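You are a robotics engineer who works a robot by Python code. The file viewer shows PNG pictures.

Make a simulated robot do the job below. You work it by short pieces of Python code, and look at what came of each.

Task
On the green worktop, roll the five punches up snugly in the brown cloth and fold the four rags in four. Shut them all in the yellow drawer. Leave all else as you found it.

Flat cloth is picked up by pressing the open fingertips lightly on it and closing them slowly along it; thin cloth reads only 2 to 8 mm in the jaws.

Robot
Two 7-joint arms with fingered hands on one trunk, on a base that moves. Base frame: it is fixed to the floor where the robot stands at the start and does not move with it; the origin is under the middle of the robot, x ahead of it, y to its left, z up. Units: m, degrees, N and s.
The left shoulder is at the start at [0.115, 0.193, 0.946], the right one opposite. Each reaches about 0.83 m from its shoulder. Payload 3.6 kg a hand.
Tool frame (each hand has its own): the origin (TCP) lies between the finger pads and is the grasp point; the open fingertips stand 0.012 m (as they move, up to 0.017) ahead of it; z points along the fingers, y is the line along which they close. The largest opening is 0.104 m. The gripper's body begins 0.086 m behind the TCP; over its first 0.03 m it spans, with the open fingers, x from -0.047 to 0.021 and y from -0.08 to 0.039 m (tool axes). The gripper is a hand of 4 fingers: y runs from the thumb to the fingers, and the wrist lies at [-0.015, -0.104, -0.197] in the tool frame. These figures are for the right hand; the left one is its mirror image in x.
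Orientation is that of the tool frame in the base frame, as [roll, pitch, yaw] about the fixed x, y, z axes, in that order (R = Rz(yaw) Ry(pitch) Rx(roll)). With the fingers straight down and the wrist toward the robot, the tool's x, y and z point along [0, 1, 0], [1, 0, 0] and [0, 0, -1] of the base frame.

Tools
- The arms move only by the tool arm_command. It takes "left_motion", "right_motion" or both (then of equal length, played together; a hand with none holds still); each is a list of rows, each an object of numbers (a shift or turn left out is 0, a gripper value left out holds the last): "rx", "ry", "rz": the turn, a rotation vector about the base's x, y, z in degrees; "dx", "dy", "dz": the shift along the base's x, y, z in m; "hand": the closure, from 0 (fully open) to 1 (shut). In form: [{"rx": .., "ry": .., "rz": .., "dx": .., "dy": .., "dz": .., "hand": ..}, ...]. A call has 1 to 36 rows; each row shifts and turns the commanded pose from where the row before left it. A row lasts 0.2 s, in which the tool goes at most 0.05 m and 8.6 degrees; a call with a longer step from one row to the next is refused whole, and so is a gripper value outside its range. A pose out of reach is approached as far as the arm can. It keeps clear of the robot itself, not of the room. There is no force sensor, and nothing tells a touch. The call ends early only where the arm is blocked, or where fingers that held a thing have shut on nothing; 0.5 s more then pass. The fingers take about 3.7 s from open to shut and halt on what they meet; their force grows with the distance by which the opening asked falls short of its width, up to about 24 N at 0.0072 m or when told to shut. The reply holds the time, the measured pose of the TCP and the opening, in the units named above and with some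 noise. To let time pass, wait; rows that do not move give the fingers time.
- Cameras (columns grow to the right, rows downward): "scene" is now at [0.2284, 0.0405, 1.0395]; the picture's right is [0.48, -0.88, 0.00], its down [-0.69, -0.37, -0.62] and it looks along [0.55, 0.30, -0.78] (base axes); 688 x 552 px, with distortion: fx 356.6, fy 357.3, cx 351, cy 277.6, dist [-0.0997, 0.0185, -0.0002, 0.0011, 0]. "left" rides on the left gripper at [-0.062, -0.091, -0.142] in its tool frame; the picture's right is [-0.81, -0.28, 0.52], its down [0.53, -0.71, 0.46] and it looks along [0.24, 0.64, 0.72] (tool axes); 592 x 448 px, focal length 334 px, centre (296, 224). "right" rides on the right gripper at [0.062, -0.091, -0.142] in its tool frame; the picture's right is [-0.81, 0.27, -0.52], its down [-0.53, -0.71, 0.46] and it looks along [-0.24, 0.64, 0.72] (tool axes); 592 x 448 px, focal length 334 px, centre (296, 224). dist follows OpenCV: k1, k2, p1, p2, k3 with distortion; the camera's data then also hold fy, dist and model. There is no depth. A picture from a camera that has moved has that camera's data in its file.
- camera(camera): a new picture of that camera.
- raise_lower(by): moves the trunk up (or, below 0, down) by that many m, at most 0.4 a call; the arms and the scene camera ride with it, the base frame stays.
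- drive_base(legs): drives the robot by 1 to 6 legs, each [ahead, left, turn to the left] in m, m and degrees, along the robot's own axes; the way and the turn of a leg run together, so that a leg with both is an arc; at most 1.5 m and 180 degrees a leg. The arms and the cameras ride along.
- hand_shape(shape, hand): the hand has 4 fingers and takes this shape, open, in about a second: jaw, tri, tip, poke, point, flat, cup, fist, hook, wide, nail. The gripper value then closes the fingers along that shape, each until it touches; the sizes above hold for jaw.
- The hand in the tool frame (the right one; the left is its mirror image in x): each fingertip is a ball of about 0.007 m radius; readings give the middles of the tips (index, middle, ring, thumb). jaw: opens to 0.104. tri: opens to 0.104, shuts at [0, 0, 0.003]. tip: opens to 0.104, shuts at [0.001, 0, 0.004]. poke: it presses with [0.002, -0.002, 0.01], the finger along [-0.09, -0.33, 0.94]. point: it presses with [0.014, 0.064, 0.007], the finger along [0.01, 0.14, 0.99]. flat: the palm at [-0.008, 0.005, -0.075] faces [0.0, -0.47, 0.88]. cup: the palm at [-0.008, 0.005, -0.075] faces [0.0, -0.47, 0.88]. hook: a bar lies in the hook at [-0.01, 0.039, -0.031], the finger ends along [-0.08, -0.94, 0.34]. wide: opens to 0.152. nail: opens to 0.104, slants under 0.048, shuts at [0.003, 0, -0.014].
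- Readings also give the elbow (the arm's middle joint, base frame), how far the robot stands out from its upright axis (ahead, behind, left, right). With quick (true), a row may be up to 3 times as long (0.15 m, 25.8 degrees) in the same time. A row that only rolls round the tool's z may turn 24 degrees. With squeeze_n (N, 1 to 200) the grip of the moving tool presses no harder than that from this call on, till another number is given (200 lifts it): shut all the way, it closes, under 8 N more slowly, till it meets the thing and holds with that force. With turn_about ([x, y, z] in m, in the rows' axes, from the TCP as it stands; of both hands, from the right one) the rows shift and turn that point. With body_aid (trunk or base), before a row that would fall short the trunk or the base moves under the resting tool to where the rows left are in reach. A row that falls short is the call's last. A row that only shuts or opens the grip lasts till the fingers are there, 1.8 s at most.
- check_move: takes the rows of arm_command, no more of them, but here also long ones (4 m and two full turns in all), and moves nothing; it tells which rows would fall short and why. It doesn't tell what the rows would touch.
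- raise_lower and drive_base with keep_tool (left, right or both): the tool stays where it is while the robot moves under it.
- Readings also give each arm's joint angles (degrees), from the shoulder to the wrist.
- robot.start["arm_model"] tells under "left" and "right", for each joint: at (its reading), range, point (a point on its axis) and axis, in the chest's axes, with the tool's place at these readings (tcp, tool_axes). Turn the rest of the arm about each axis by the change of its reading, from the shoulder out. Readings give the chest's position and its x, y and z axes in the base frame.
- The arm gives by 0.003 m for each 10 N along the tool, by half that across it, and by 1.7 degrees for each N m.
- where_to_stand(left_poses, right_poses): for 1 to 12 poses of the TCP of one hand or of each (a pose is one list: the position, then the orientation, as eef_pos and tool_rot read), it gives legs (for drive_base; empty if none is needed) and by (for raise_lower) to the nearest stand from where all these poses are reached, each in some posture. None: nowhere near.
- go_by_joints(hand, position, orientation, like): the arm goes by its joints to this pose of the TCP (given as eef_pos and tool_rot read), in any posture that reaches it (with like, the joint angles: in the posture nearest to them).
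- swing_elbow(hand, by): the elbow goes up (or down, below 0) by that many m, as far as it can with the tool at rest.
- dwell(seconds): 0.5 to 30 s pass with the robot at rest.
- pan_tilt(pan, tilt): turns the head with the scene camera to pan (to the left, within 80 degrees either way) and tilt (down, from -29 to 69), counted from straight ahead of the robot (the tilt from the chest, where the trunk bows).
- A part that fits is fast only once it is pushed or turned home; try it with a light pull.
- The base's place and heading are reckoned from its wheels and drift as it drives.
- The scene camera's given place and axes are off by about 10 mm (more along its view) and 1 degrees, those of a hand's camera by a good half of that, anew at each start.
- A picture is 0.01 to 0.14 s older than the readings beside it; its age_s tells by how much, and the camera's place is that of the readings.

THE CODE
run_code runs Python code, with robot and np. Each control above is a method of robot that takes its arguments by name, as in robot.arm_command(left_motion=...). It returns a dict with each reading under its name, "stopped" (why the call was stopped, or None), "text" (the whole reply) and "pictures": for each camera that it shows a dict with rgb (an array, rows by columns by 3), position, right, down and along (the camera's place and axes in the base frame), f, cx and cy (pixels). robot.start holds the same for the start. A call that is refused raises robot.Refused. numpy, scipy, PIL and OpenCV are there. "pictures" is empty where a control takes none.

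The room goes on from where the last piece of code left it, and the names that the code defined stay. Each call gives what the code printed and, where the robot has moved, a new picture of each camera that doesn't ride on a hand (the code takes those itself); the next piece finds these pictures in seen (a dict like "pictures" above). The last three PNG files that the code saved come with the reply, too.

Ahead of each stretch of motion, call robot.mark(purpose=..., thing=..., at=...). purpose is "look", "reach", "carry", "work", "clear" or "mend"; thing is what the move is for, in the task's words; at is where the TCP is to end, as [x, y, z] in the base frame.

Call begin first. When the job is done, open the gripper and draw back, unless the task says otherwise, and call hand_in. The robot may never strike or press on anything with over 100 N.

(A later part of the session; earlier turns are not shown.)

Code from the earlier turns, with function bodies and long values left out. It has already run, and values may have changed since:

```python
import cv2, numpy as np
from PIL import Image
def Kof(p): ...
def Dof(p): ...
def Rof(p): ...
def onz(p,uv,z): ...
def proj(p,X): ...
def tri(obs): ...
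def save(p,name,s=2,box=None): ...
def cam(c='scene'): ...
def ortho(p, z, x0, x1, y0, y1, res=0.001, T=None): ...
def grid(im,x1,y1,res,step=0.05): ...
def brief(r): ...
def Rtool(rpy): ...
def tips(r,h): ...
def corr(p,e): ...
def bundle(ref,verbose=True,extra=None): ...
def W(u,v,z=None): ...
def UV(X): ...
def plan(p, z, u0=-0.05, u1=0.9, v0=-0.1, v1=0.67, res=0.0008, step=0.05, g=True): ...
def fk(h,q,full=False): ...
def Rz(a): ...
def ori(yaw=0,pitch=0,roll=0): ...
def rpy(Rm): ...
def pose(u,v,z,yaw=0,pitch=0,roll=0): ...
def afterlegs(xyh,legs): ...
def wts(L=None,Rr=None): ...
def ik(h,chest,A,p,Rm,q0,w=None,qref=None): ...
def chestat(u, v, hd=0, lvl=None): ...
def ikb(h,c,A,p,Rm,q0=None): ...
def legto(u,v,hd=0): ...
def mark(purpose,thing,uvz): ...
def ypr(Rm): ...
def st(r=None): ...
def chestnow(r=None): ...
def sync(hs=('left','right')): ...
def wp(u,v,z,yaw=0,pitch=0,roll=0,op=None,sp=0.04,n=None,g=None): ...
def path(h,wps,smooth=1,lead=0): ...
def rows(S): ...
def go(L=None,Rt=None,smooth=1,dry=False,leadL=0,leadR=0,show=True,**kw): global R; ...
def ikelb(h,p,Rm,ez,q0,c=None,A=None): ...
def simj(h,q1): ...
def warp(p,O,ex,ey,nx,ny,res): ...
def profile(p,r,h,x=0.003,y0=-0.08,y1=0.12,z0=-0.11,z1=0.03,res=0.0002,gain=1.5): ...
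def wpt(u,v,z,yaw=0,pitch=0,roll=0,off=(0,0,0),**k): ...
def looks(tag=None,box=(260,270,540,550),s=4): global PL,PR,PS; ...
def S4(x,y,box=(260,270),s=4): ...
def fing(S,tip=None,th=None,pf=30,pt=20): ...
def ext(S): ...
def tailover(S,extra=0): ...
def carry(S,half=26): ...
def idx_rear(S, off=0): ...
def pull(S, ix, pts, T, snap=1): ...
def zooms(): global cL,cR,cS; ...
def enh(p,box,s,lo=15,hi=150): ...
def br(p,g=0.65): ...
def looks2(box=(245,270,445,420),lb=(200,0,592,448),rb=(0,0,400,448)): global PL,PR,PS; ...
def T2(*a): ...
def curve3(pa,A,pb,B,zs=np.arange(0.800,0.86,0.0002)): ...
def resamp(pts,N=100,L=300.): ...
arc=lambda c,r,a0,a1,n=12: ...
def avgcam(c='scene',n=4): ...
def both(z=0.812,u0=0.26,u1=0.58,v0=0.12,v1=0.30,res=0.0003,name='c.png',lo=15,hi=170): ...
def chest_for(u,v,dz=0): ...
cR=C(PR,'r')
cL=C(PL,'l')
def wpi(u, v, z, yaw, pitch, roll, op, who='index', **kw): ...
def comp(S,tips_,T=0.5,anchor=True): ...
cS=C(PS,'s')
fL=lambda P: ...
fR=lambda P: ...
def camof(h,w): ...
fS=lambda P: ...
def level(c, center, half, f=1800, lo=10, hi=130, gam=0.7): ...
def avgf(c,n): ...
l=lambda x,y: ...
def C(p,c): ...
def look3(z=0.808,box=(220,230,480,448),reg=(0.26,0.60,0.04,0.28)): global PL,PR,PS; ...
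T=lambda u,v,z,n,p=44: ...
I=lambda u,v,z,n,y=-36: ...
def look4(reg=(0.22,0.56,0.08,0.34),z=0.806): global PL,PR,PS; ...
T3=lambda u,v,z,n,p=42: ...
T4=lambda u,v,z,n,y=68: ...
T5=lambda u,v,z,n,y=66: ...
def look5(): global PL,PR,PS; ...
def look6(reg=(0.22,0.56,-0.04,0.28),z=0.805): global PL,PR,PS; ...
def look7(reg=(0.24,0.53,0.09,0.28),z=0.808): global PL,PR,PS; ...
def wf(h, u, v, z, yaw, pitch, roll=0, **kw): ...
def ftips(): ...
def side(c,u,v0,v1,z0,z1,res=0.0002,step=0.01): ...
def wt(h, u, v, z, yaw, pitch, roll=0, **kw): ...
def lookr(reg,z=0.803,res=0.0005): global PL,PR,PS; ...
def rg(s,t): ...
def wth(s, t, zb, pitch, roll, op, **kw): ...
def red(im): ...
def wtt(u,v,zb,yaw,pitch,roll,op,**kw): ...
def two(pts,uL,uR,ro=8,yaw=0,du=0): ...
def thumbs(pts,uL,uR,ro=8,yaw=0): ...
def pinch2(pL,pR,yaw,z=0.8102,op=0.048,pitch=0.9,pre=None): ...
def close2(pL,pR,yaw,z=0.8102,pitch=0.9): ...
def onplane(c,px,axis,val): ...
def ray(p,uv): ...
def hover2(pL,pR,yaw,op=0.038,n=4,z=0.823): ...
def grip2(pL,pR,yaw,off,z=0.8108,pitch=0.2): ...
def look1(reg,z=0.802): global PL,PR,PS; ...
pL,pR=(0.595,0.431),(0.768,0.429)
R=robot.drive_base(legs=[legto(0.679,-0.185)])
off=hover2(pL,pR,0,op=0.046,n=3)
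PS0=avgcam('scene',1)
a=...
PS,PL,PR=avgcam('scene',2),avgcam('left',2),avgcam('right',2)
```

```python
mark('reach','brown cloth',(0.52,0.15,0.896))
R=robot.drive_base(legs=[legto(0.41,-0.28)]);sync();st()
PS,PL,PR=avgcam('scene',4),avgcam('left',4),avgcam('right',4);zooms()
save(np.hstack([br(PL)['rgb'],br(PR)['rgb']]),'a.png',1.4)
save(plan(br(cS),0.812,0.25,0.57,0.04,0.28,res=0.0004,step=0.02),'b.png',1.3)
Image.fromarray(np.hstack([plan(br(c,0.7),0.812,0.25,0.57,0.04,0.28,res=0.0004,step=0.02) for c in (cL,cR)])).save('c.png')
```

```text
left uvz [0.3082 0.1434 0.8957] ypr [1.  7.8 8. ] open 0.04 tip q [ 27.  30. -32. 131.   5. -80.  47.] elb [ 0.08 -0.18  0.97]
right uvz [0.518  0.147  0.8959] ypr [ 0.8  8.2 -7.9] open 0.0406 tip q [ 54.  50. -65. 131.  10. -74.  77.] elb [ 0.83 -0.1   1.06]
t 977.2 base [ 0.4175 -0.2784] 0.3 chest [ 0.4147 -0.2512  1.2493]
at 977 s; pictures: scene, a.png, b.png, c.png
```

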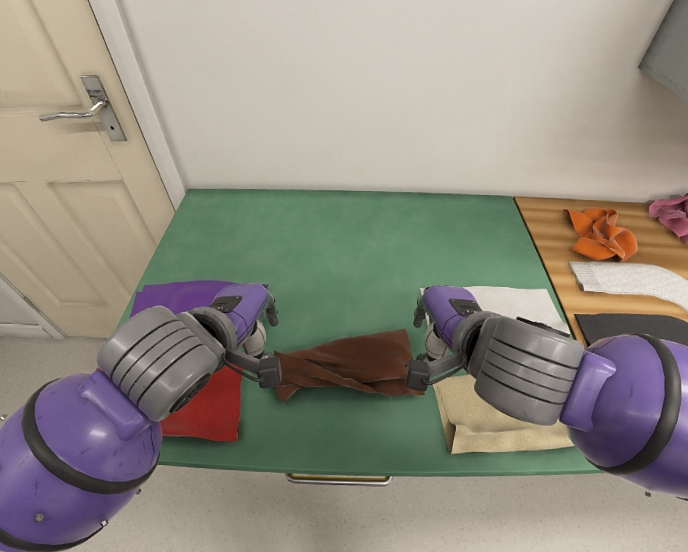

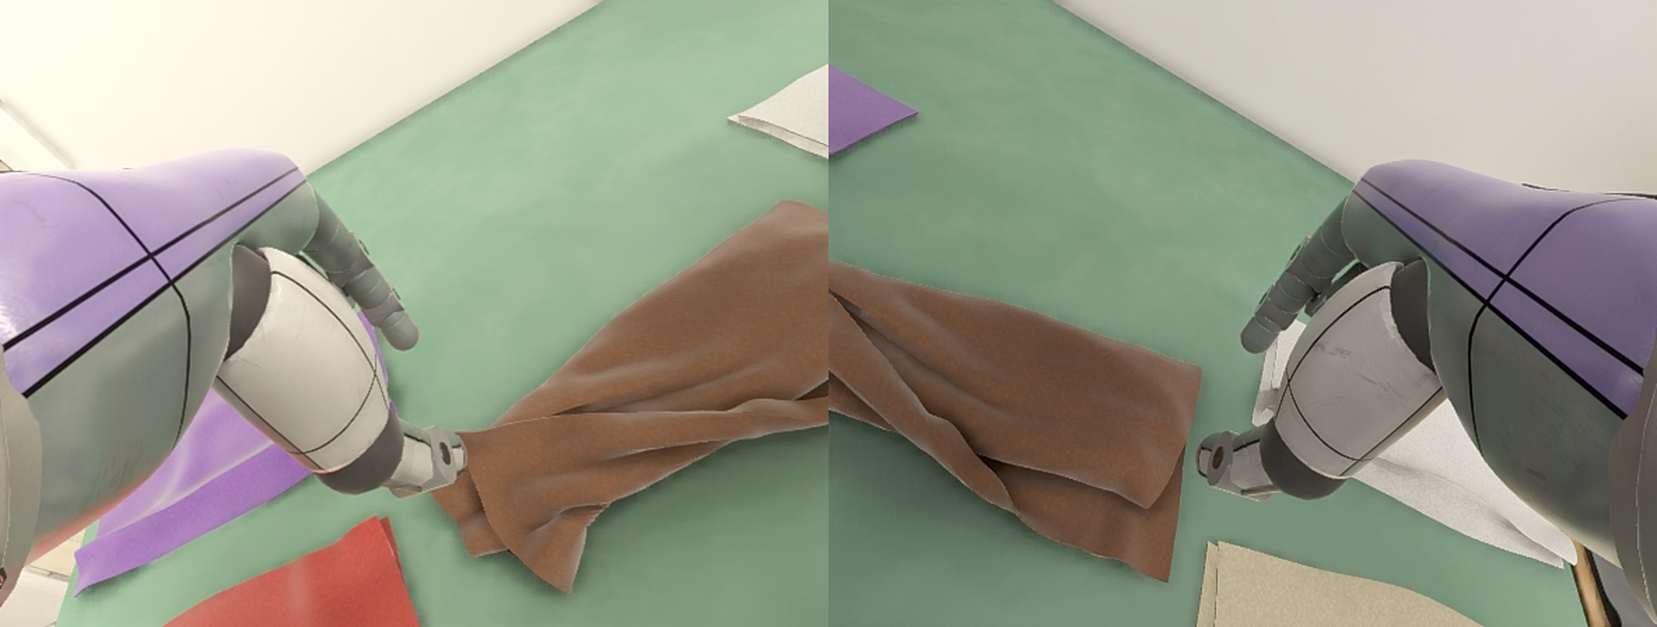

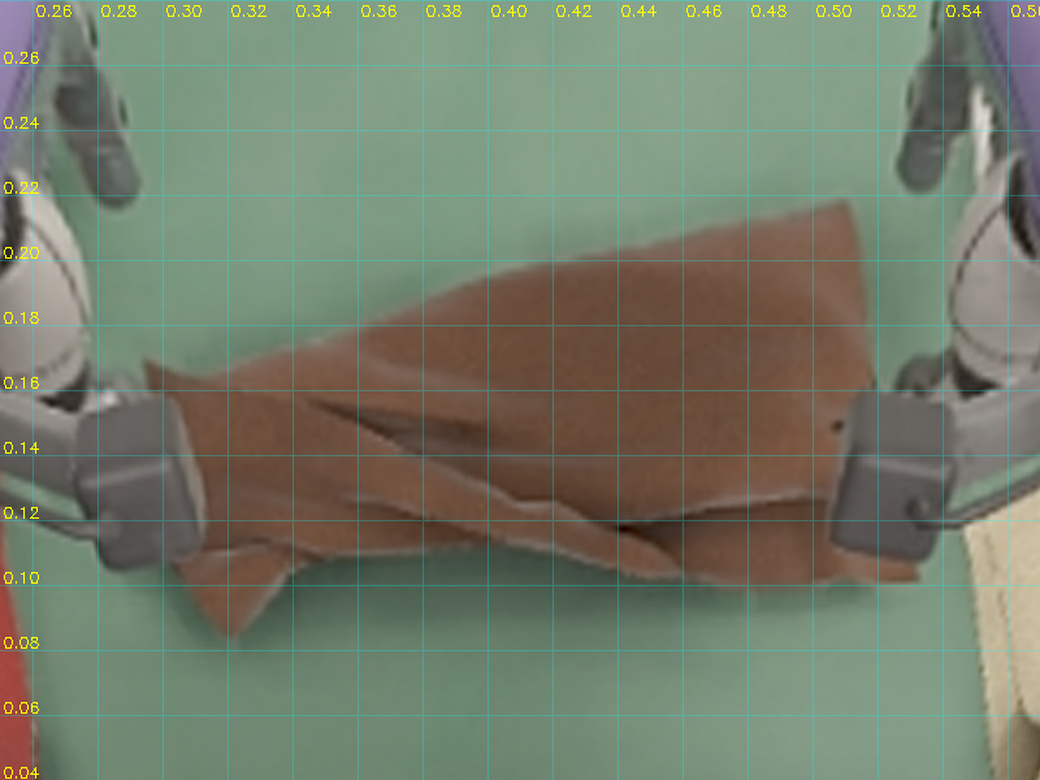

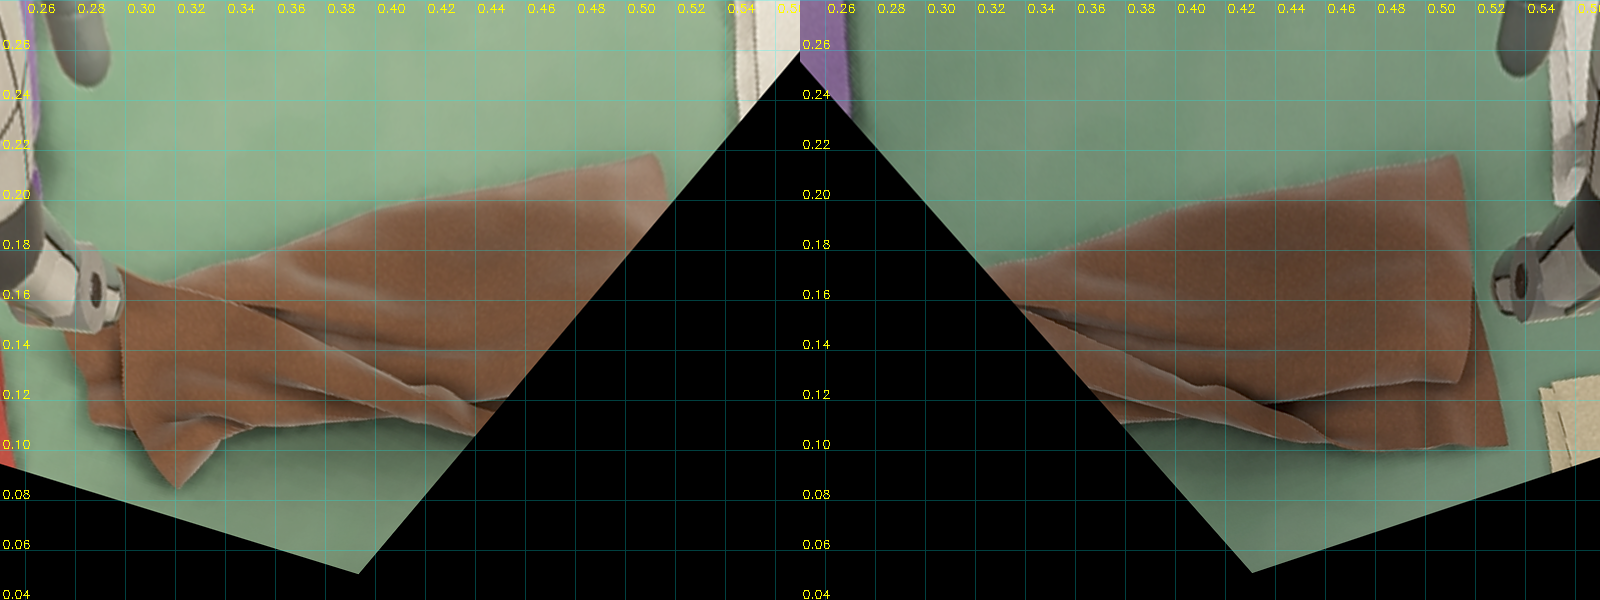

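```python
a=level(cL,W(0.33,0.135,0.82),(520,330),f=1300,lo=20,hi=190,gam=0.9);b=level(cS,W(0.33,0.135,0.82),(520,330),f=3600,lo=10,hi=140,gam=0.9)
Image.fromarray(np.vstack([a,b])).save('a.png')
save(br(PL),'b.png',4,(280,230,560,440));save(br(PR),'c.png',4,(0,170,300,430))
```

```text
at 977 s; pictures: a.png, b.png, c.png
```

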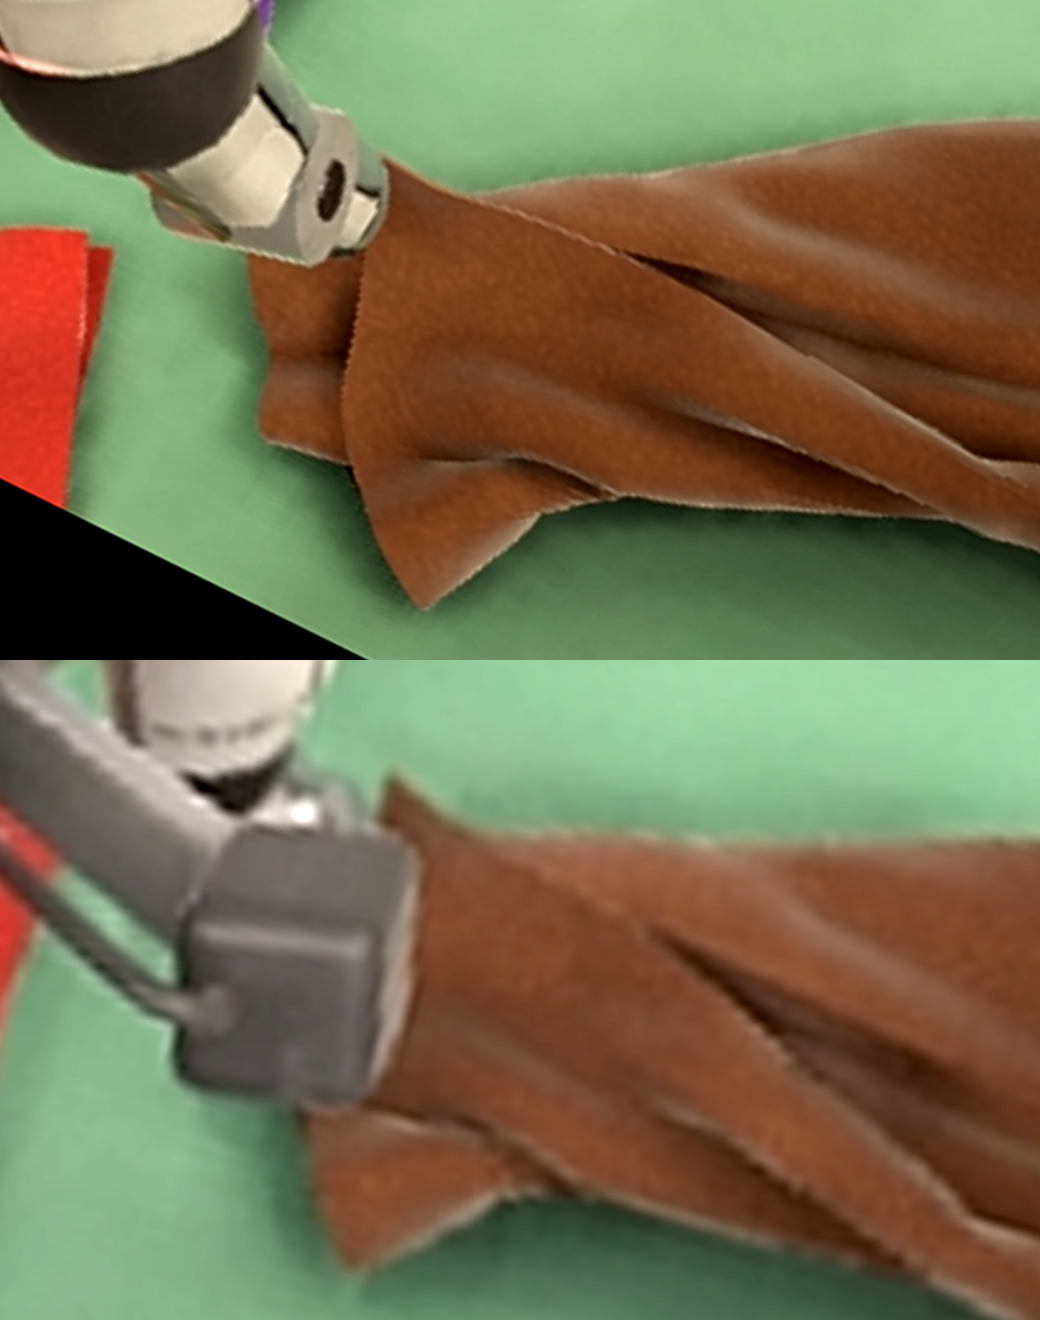

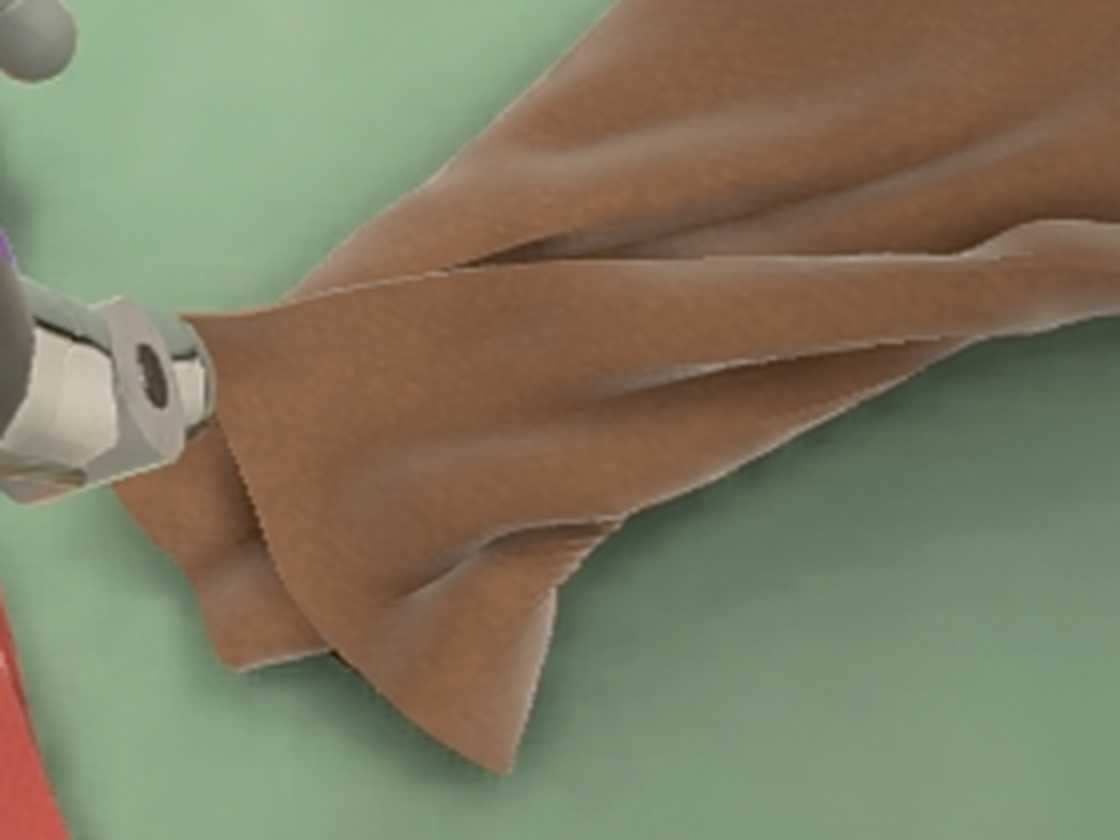

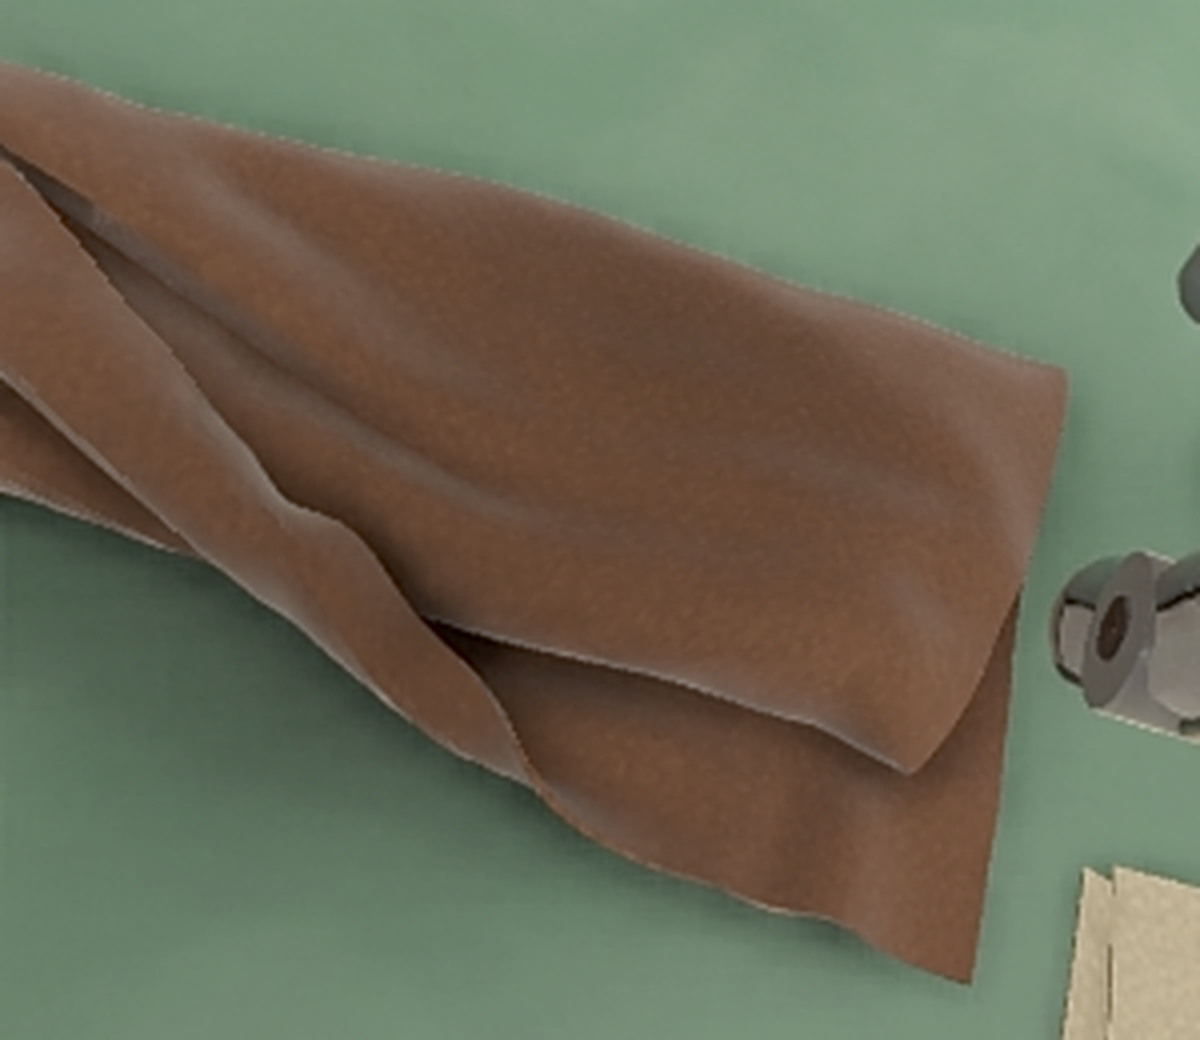

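```python
def curve3(c1,px1,c2,poly2,zs=np.arange(0.80,0.87,0.0005)):
    out=[]
    poly2=np.array(poly2,float);dense=np.vstack([a+(b-a)*np.linspace(0,1,60)[:,None] for a,b in zip(poly2[:-1],poly2[1:])])
    for p in px1:
        X=np.array([onz(c1,p,z)[0] for z in zs]);q=proj(c2,X);d=np.linalg.norm(q[:,None]-dense[None],axis=2).min(1);i=d.argmin()
        out.append((np.round(UV(X[i]),4),round(d[i],1)))
    return out
Lp=[(280+x/4,230+y/4) for x,y in [(190,315),(260,312),(400,275),(520,262),(700,258),(960,253),(1040,222),(1119,228)]]
Rp=[(x/4,170+y/4) for x,y in [(0,150),(100,265),(200,395),(285,497),(345,522),(430,620),(500,705),(540,790)]]
for o in curve3(cR,Rp,cL,Lp): print(o)
def lev2px(c,center,half,f,xy):
    Pp=np.array(c['position']);d=center-Pp;d/=np.linalg.norm(d);r=np.cross(d,[0,0,1]);r/=np.linalg.norm(r);dn=np.cross(d,r)
    return proj(c,Pp+0.2*(d+(xy[0]-half[0])/f*r+(xy[1]-half[1])/f*dn))[0]
cen=W(0.33,0.135,0.82)
for a,b in [((385,155),(392,772-660)),((426,608),(355,1272-660)),((620,496),(570,1188-660))]:
    X,e=tri([(cL,lev2px(cL,cen,(520,330),1300,a)),(cS,lev2px(cS,cen,(520,330),3600,b))]);print(UV(X),e)
print(UV(cL['position']),UV(cR['position']),UV(cS['position']))
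```

```text
(array([0.3466, 0.149 , 0.827 ]), np.float64(0.1))
(array([0.3688, 0.1405, 0.8245]), np.float64(0.2))
(array([0.3926, 0.1296, 0.823 ]), np.float64(0.3))
(array([0.4108, 0.1225, 0.82  ]), np.float64(0.3))
(array([0.4152, 0.1297, 0.804 ]), np.float64(0.2))
(array([0.4354, 0.1206, 0.806 ]), np.float64(3.0))
(array([0.4506, 0.1156, 0.8   ]), np.float64(33.2))
(array([0.4627, 0.1068, 0.8   ]), np.float64(68.6))
[0.3047 0.1487 0.8504] [array([-1.5,  0.1]), array([0.6, 0.2])]
[0.3204 0.0867 0.8047] [array([-0.3,  0.4]), array([ 0.2, -0.1])]
[0.3507 0.1025 0.8287] [array([0.3, 1.7]), array([ 0.2, -0.6])]
[0.3454 0.0311 1.0277] [0.4794 0.0321 1.0307] [ 0.4209 -0.1118  1.3293]
at 977 s; pictures: none, as the robot has not moved
```

```python
cL0,cR0=cL,cR
mark('reach','brown cloth',(0.496,0.11,0.811))
go(L=[wp(0.320,0.158,0.872,-4,-10,8,op=0.046,n=6)],
   Rt=[wp(0.505,0.125,0.875,45,4,-4,op=0.044,n=6),wp(0.497,0.110,0.84,86,0,0,n=6),wp(0.497,0.110,0.828,88,0,0,n=2),wp(0.497,0.110,0.828,88,0,0,n=1)],squeeze_n=7)
PS,PL,PR=avgcam('scene',3),avgcam('left',3),avgcam('right',3);zooms()
save(br(PL),'a.png',2);save(br(PR),'b.png',2)
Image.fromarray(np.hstack([plan(br(c,0.7),z,0.25,0.57,0.04,0.24,res=0.0004,step=0.02) for c,z in ((cL,0.828),(cR,0.803))])).save('c.png')
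```

```text
left uvz [0.3206 0.1582 0.8715] ypr [-4.2 -9.9  8.1] open 0.0449 tip q [ 39.  25. -32. 116.  23. -90.  39.] elb [ 0.1  -0.12  0.98]
right uvz [0.4967 0.1105 0.828 ] ypr [87.9 -0.1 -0.2] open 0.0441 tip q [ 78.  49. -89. 104.  88. -43. -42.] elb [ 0.82 -0.04  1.12]
t 980.4 base [ 0.4173 -0.2785] 0.3 chest [ 0.4149 -0.2512  1.2497]
 err left [ 0.6  0.2 -0.5] tips z [0.8555 0.9098 0.9169 0.8668]
 err right [-0.3  0.5  0. ] tips z [0.8173 0.8682 0.8761 0.8174]
at 980 s; pictures: scene, a.png, b.png, c.png
```

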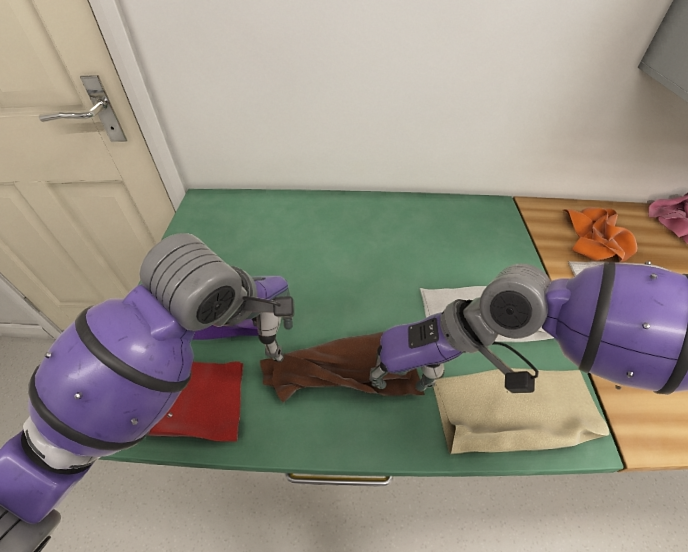

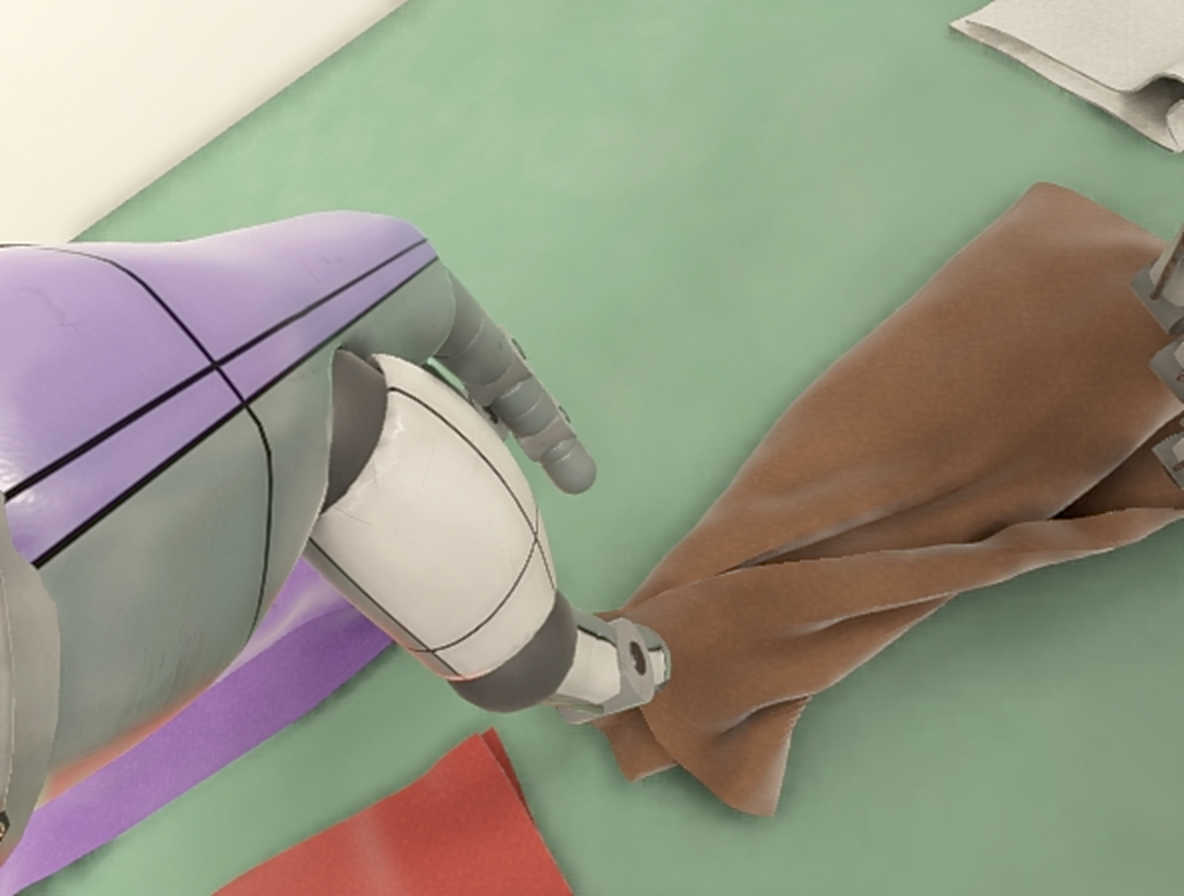

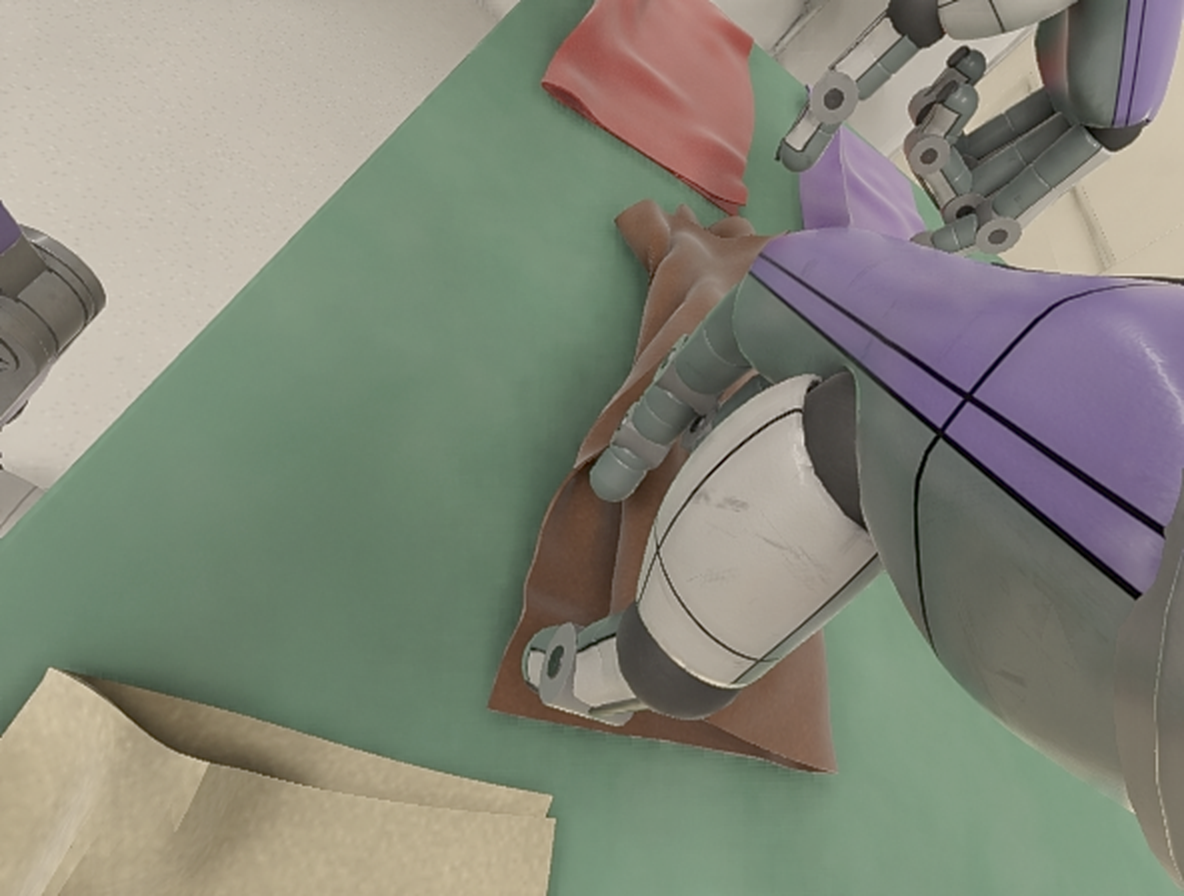

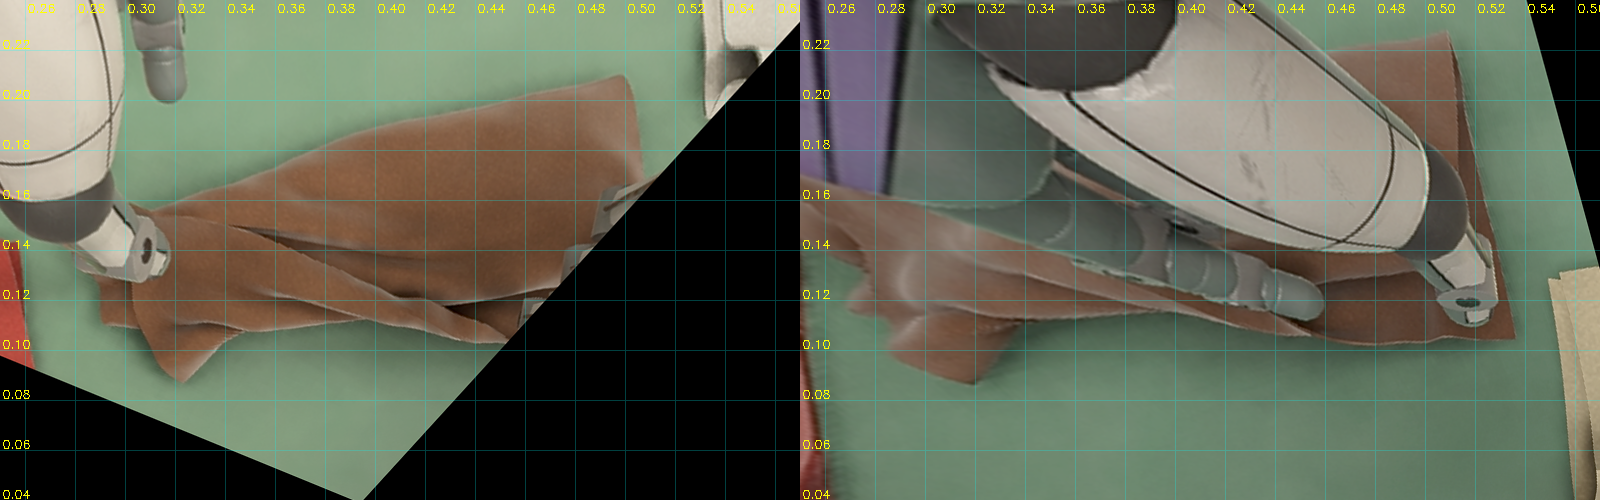

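```python
def wtc(u,v,zc,yaw,pitch,roll,op,**kw): return wpi(u,v,zc,yaw,pitch,roll,op,who='thumb',**kw)
go(L=[wtc(0.338,0.121,0.848,-6,-4,8,0.046,n=3),wtc(0.338,0.121,0.8295,-6,-2,8,0.046,n=3),wtc(0.338,0.121,0.8295,-6,-2,8,0.046,n=1)],
   Rt=[wp(0.4965,0.1115,0.822,88,-0.1,0,n=3),wp(0.4965,0.1115,0.8108,88,-0.15,0,n=3),wp(0.4965,0.1115,0.8108,88,-0.15,0,n=1)],smooth=0,squeeze_n=7)
ftips()
PL0=avgcam('left',1)
mark('work','brown cloth',(0.4965,0.1115,0.811))
try:
    go(L=[wp(0.339,0.131,0.8305,-6,-2,8,g=1,n=9),wp(0.339,0.131,0.831,-6,-2,8,g=1,n=2)],
   Rt=[wp(0.4965,0.1115,0.8098,88,-0.15,0,g=1,n=9),wp(0.4965,0.1115,0.8112,88,-0.15,0,g=1,n=2)],smooth=0,squeeze_n=7)
except RuntimeError as e: print(e)
ftips()
PS,PL,PR=avgcam('scene',1),avgcam('left',1),avgcam('right',1);zooms()
save(np.hstack([br(PL0)['rgb'],br(PL)['rgb']]),'a.png',1.5);save(br(PR),'b.png',2)
```

```text
left uvz [0.3411 0.152  0.8321] ypr [-6.1 -2.3  7.7] open 0.0452 tip q [ 32.  25. -36. 116.  13. -76.  40.] elb [ 0.11 -0.15  0.96]
right uvz [0.496  0.1115 0.813 ] ypr [87.9 -0.1 -0.2] open 0.0412 tip q [ 76.  48. -89. 102.  88. -42. -44.] elb [ 0.82 -0.04  1.11]
t 983.0 base [ 0.4173 -0.2785] 0.3 chest [ 0.4148 -0.2515  1.2498]
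 err left [0.4 1.  0.2] tips z [0.8201 0.8706 0.8775 0.8233]
 err right [-0.5 -0.   2.2] tips z [0.8023 0.8532 0.8611 0.8024]
left [[0.3451, 0.1819, 0.8271], [0.3259, 0.1516, 0.8776], [0.3087, 0.1501, 0.8845], [0.3383, 0.1214, 0.8303]]
right [[0.4672, 0.1127, 0.8093], [0.5003, 0.1197, 0.8602], [0.5032, 0.1369, 0.8681], [0.5263, 0.1098, 0.8094]]
left uvz [0.3394 0.1319 0.8304] ypr [-6.1 -2.3  7.7] open 0.0 tip q [ 29.  26. -36. 119.  12. -77.  41.] elb [ 0.1  -0.17  0.96]
right uvz [0.4959 0.1117 0.8117] ypr [87.8 -0.1 -0.2] open 0.0107 tip q [ 76.  48. -89. 102.  88. -41. -44.] elb [ 0.82 -0.04  1.11]
t 985.7 base [ 0.4173 -0.2785] 0.3 chest [ 0.4147 -0.2512  1.2497]
 err left [ 0.4  0.9 -0.6] tips z [0.8182 0.8689 0.8759 0.8199]
 err right [-0.6  0.2  0.5] tips z [0.8015 0.8635 0.87   0.8042]
left [[0.3421, 0.1388, 0.8252], [0.3243, 0.1315, 0.8759], [0.3075, 0.1306, 0.8829], [0.3401, 0.1243, 0.8269]]
right [[0.4887, 0.1104, 0.8085], [0.4976, 0.1195, 0.8705], [0.5004, 0.1362, 0.877], [0.5047, 0.1102, 0.8112]]
at 986 s; pictures: scene, a.png, b.png
```

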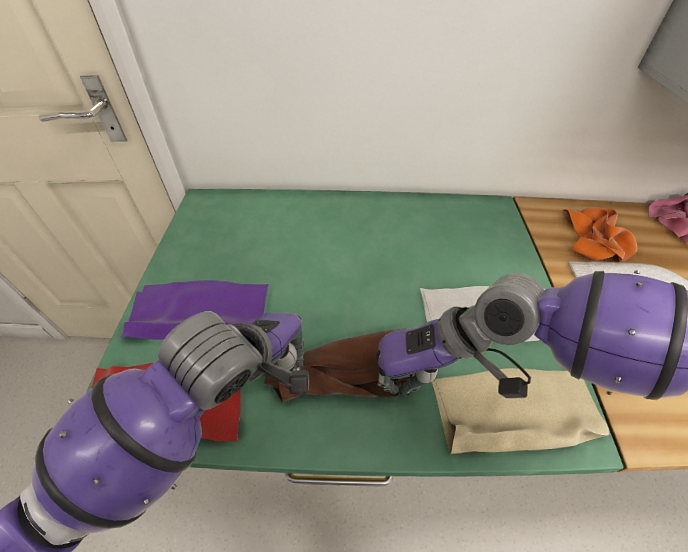

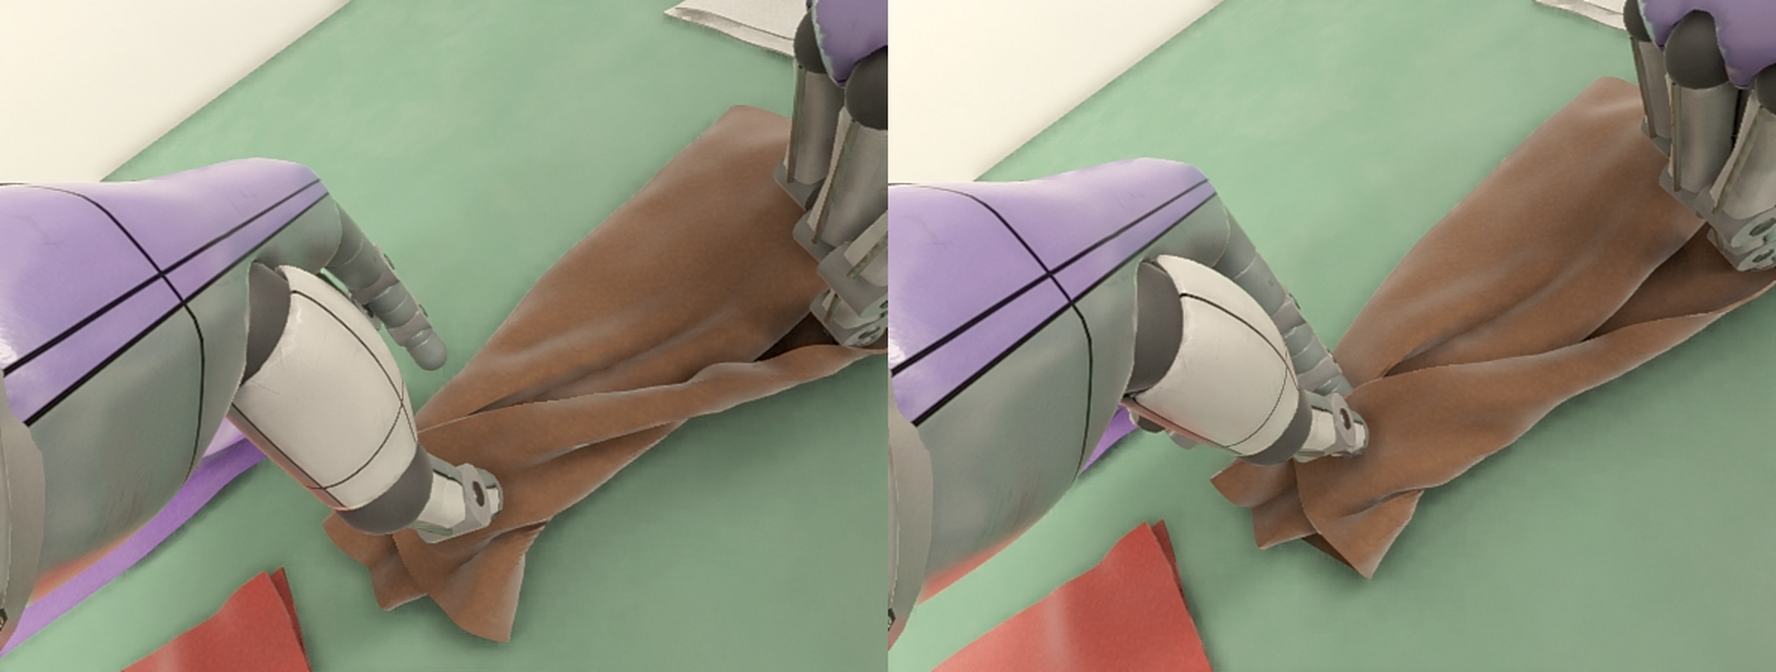

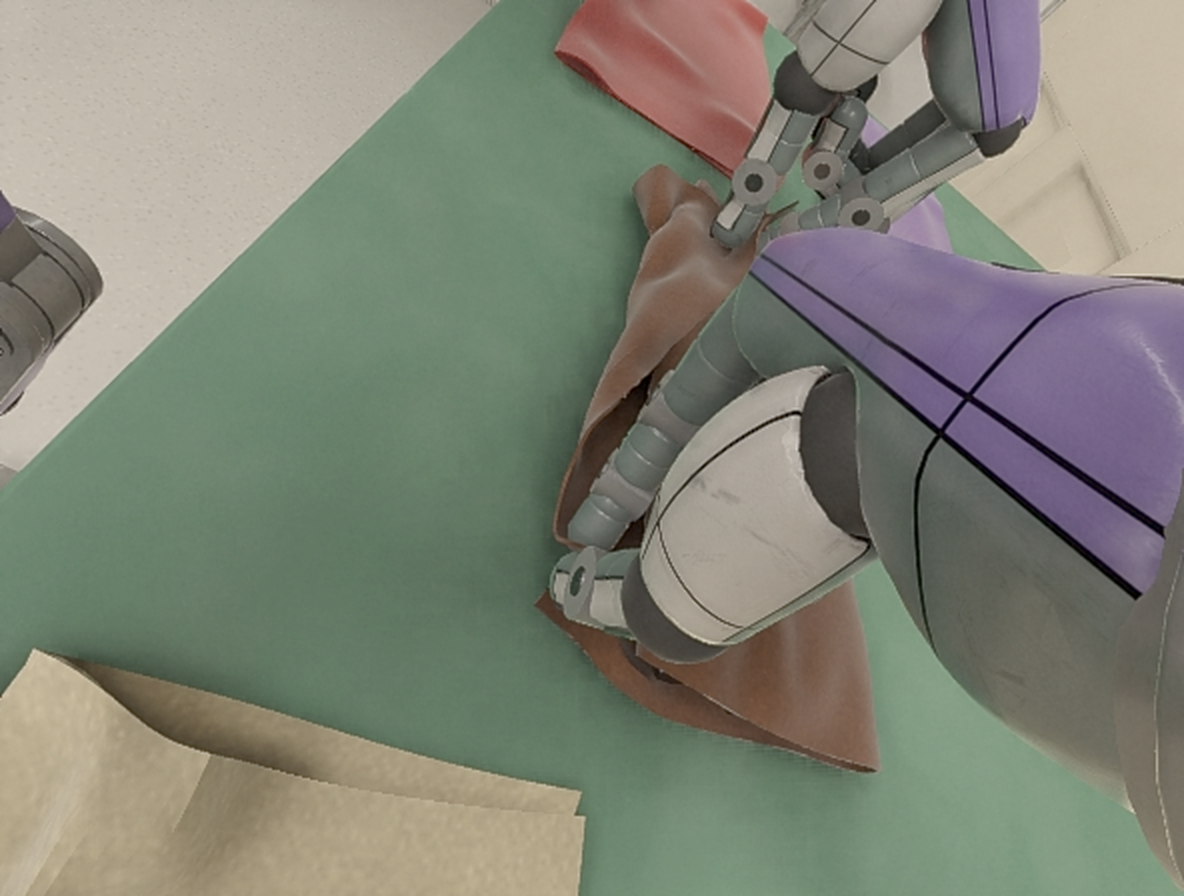

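```python
mark('work','brown cloth',(0.342,0.065,0.85))
try:
    go(L=[wp(0.340,0.128,0.846,-5,0,8,n=2),wp(0.342,0.10,0.862,-3,8,8,n=3),wp(0.343,0.072,0.858,0,16,8,n=3)],
   Rt=[wp(0.496,0.110,0.818,88,0,0,n=2),wp(0.495,0.098,0.828,88,0,0,n=6)],squeeze_n=10)
except RuntimeError as e: print(e)
ftips();print(R['left_fingertips'])
PS,PL,PR=avgcam('scene',1),avgcam('left',1),avgcam('right',1);zooms()
save(np.hstack([br(PL)['rgb'],br(PR)['rgb']]),'a.png',1.5);save(plan(br(cS),0.812,0.25,0.57,0.0,0.26,res=0.0004,step=0.02),'b.png',1.3)
```

```text
left uvz [0.3435 0.0728 0.8578] ypr [-0.1 15.9  7.8] open 0.0 tip q [  9.  28. -40. 135. -22. -66.  54.] elb [ 0.09 -0.27  0.96]
right uvz [0.4946 0.098  0.8281] ypr [87.8 -0.1 -0.2] open 0.0067 tip q [ 79.  50. -91. 107.  86. -41. -39.] elb [ 0.83 -0.04  1.12]
t 988.2 base [ 0.4173 -0.2785] 0.3 chest [ 0.4148 -0.2511  1.2492]
 err left [ 0.5  0.8 -0.2] tips z [0.8477 0.9048 0.9093 0.8453]
 err right [-0.4 -0.   0.1] tips z [0.8179 0.8799 0.8864 0.819 ]
left [[0.3501, 0.0794, 0.8547], [0.3261, 0.0545, 0.9118], [0.3093, 0.0507, 0.9163], [0.347, 0.0669, 0.8523]]
right [[0.4874, 0.0967, 0.8249], [0.4963, 0.1058, 0.8869], [0.4992, 0.1225, 0.8934], [0.5021, 0.098, 0.826]]
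[[-0.0059, 0.0055, 0.0056], [0.0095, -0.0029, -0.0588], [0.0254, -0.0054, -0.0664], [-0.0029, -0.0072, 0.0041]]
at 988 s; pictures: scene, a.png, b.png
```

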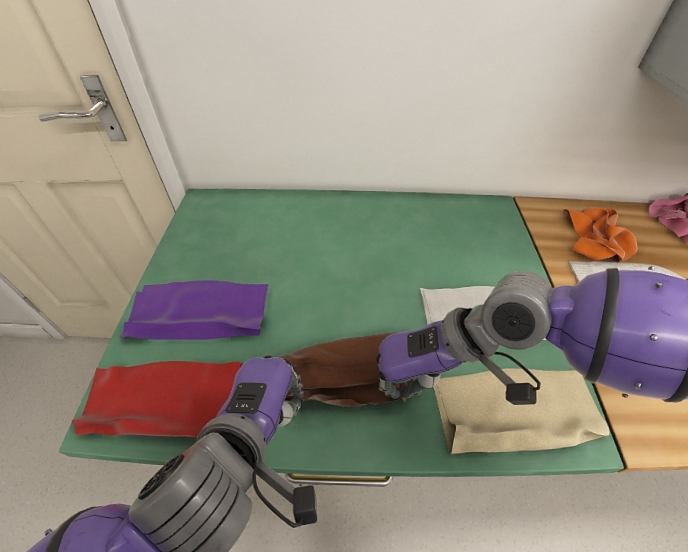

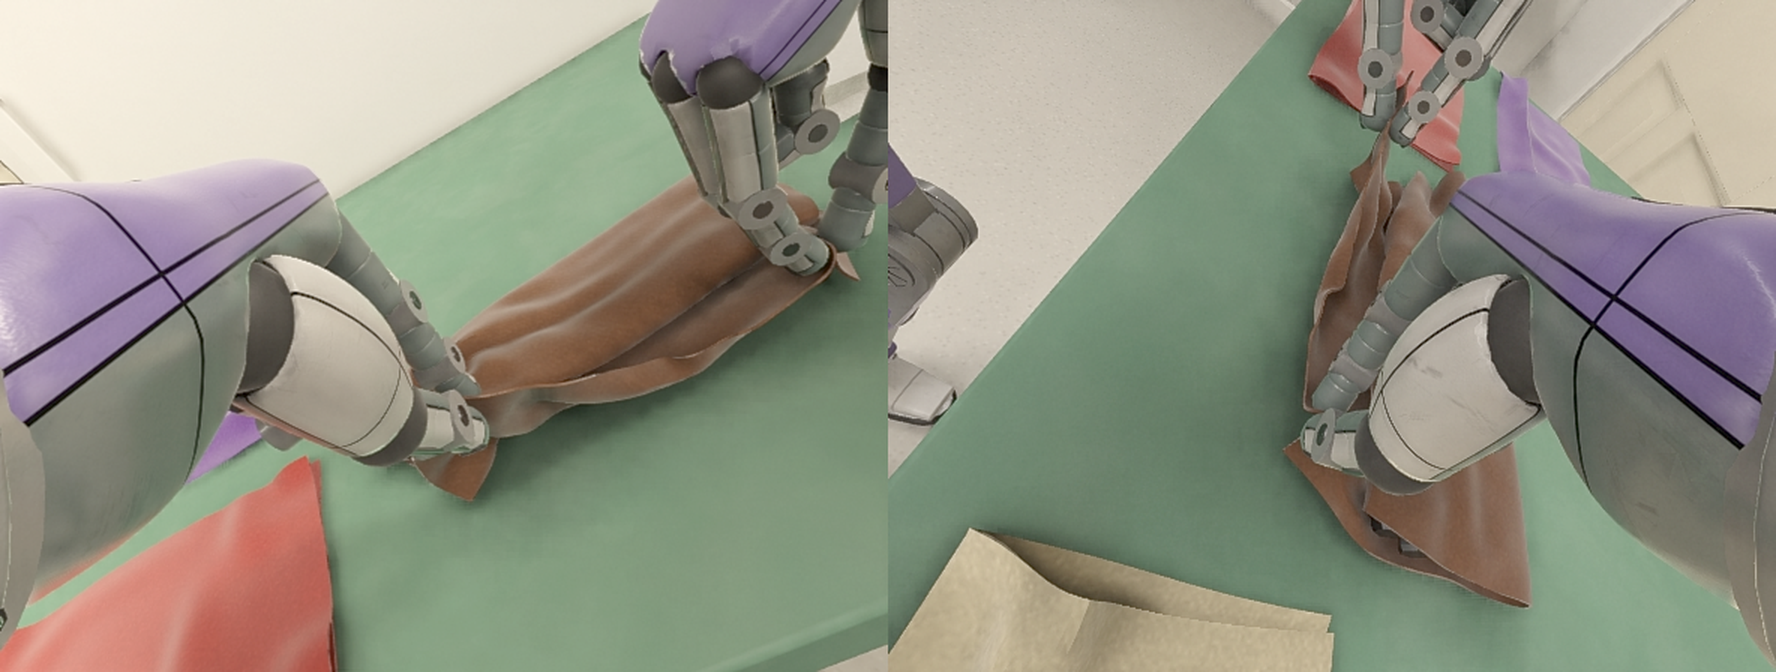

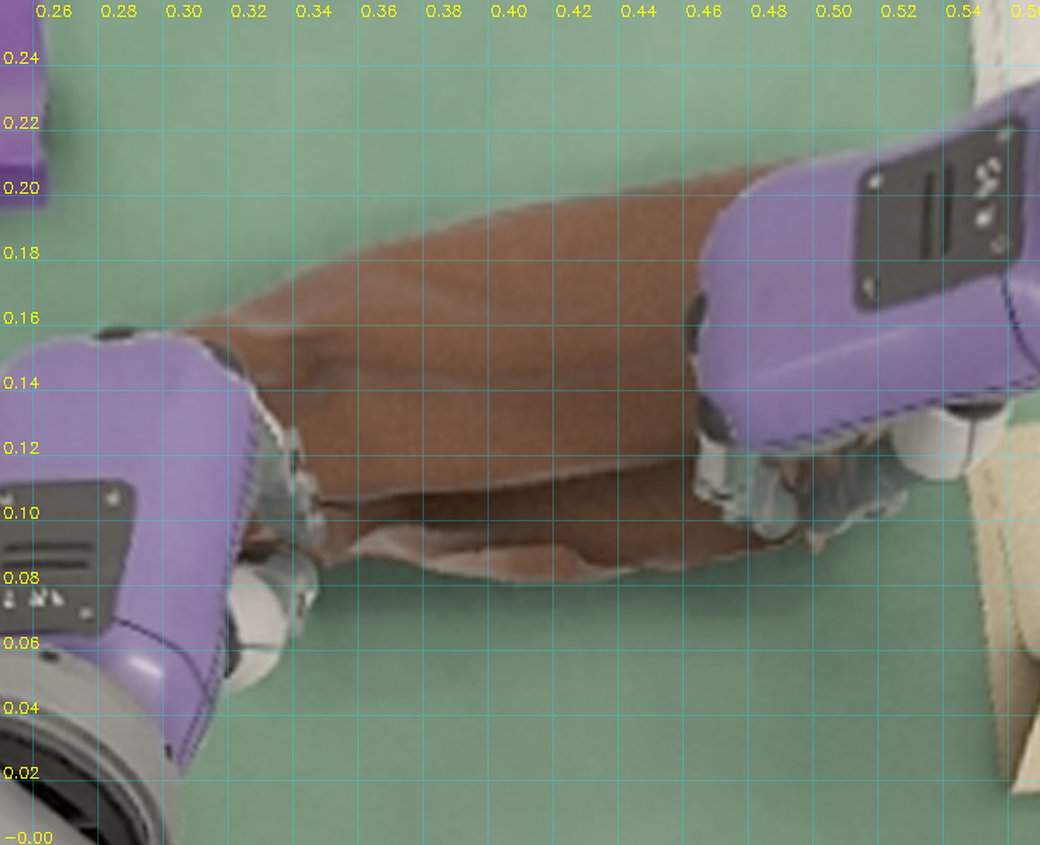

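```python
try:
    go(L=[wp(0.340,0.060,0.845,0,24,8,n=4),wp(0.333,0.046,0.824,0,32,8,n=4),wp(0.331,0.042,0.818,0,34,8,n=2)],
   Rt=[wp(0.488,0.080,0.826,87,0,0,n=4),wp(0.480,0.056,0.820,86,0,0,n=4),wp(0.478,0.050,0.8145,86,0,0,n=2)],squeeze_n=10)
except RuntimeError as e: print(e)
ftips();print(R['left_fingertips'])
PS,PL,PR=avgcam('scene',1),avgcam('left',1),avgcam('right',1);zooms()
save(np.hstack([br(PL)['rgb'],br(PR)['rgb']]),'a.png',1.5);save(plan(br(cS),0.812,0.25,0.57,0.0,0.26,res=0.0004,step=0.02),'b.png',1.3)
```

```text
left uvz [0.3317 0.0426 0.8175] ypr [-0.1 33.8  8. ] open 0.0 tip q [-10.  27. -36. 123. -66. -37.  83.] elb [ 0.1  -0.36  0.98]
right uvz [0.4781 0.05   0.8148] ypr [86.2 -0.1 -0. ] open 0.0067 tip q [ 74.  51. -92. 116.  70. -38. -24.] elb [ 0.83 -0.05  1.11]
t 990.6 base [ 0.4173 -0.2785] 0.3 chest [ 0.4149 -0.2509  1.2492]
 err left [ 0.7  0.6 -0.5] tips z [0.8096 0.8562 0.8592 0.8035]
 err right [0.1 0.  0.3] tips z [0.8046 0.8666 0.8732 0.8057]
left [[0.3384, 0.0498, 0.8166], [0.3141, 0.0085, 0.8632], [0.2973, 0.0034, 0.8662], [0.3352, 0.0386, 0.8105]]
right [[0.4709, 0.0489, 0.8116], [0.48, 0.0576, 0.8736], [0.4833, 0.0741, 0.8802], [0.4856, 0.0498, 0.8127]]
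[[-0.0059, 0.0055, 0.0056], [0.0095, -0.0029, -0.0588], [0.0254, -0.0054, -0.0664], [-0.0029, -0.0072, 0.0041]]
at 991 s; pictures: scene, a.png, b.png
```

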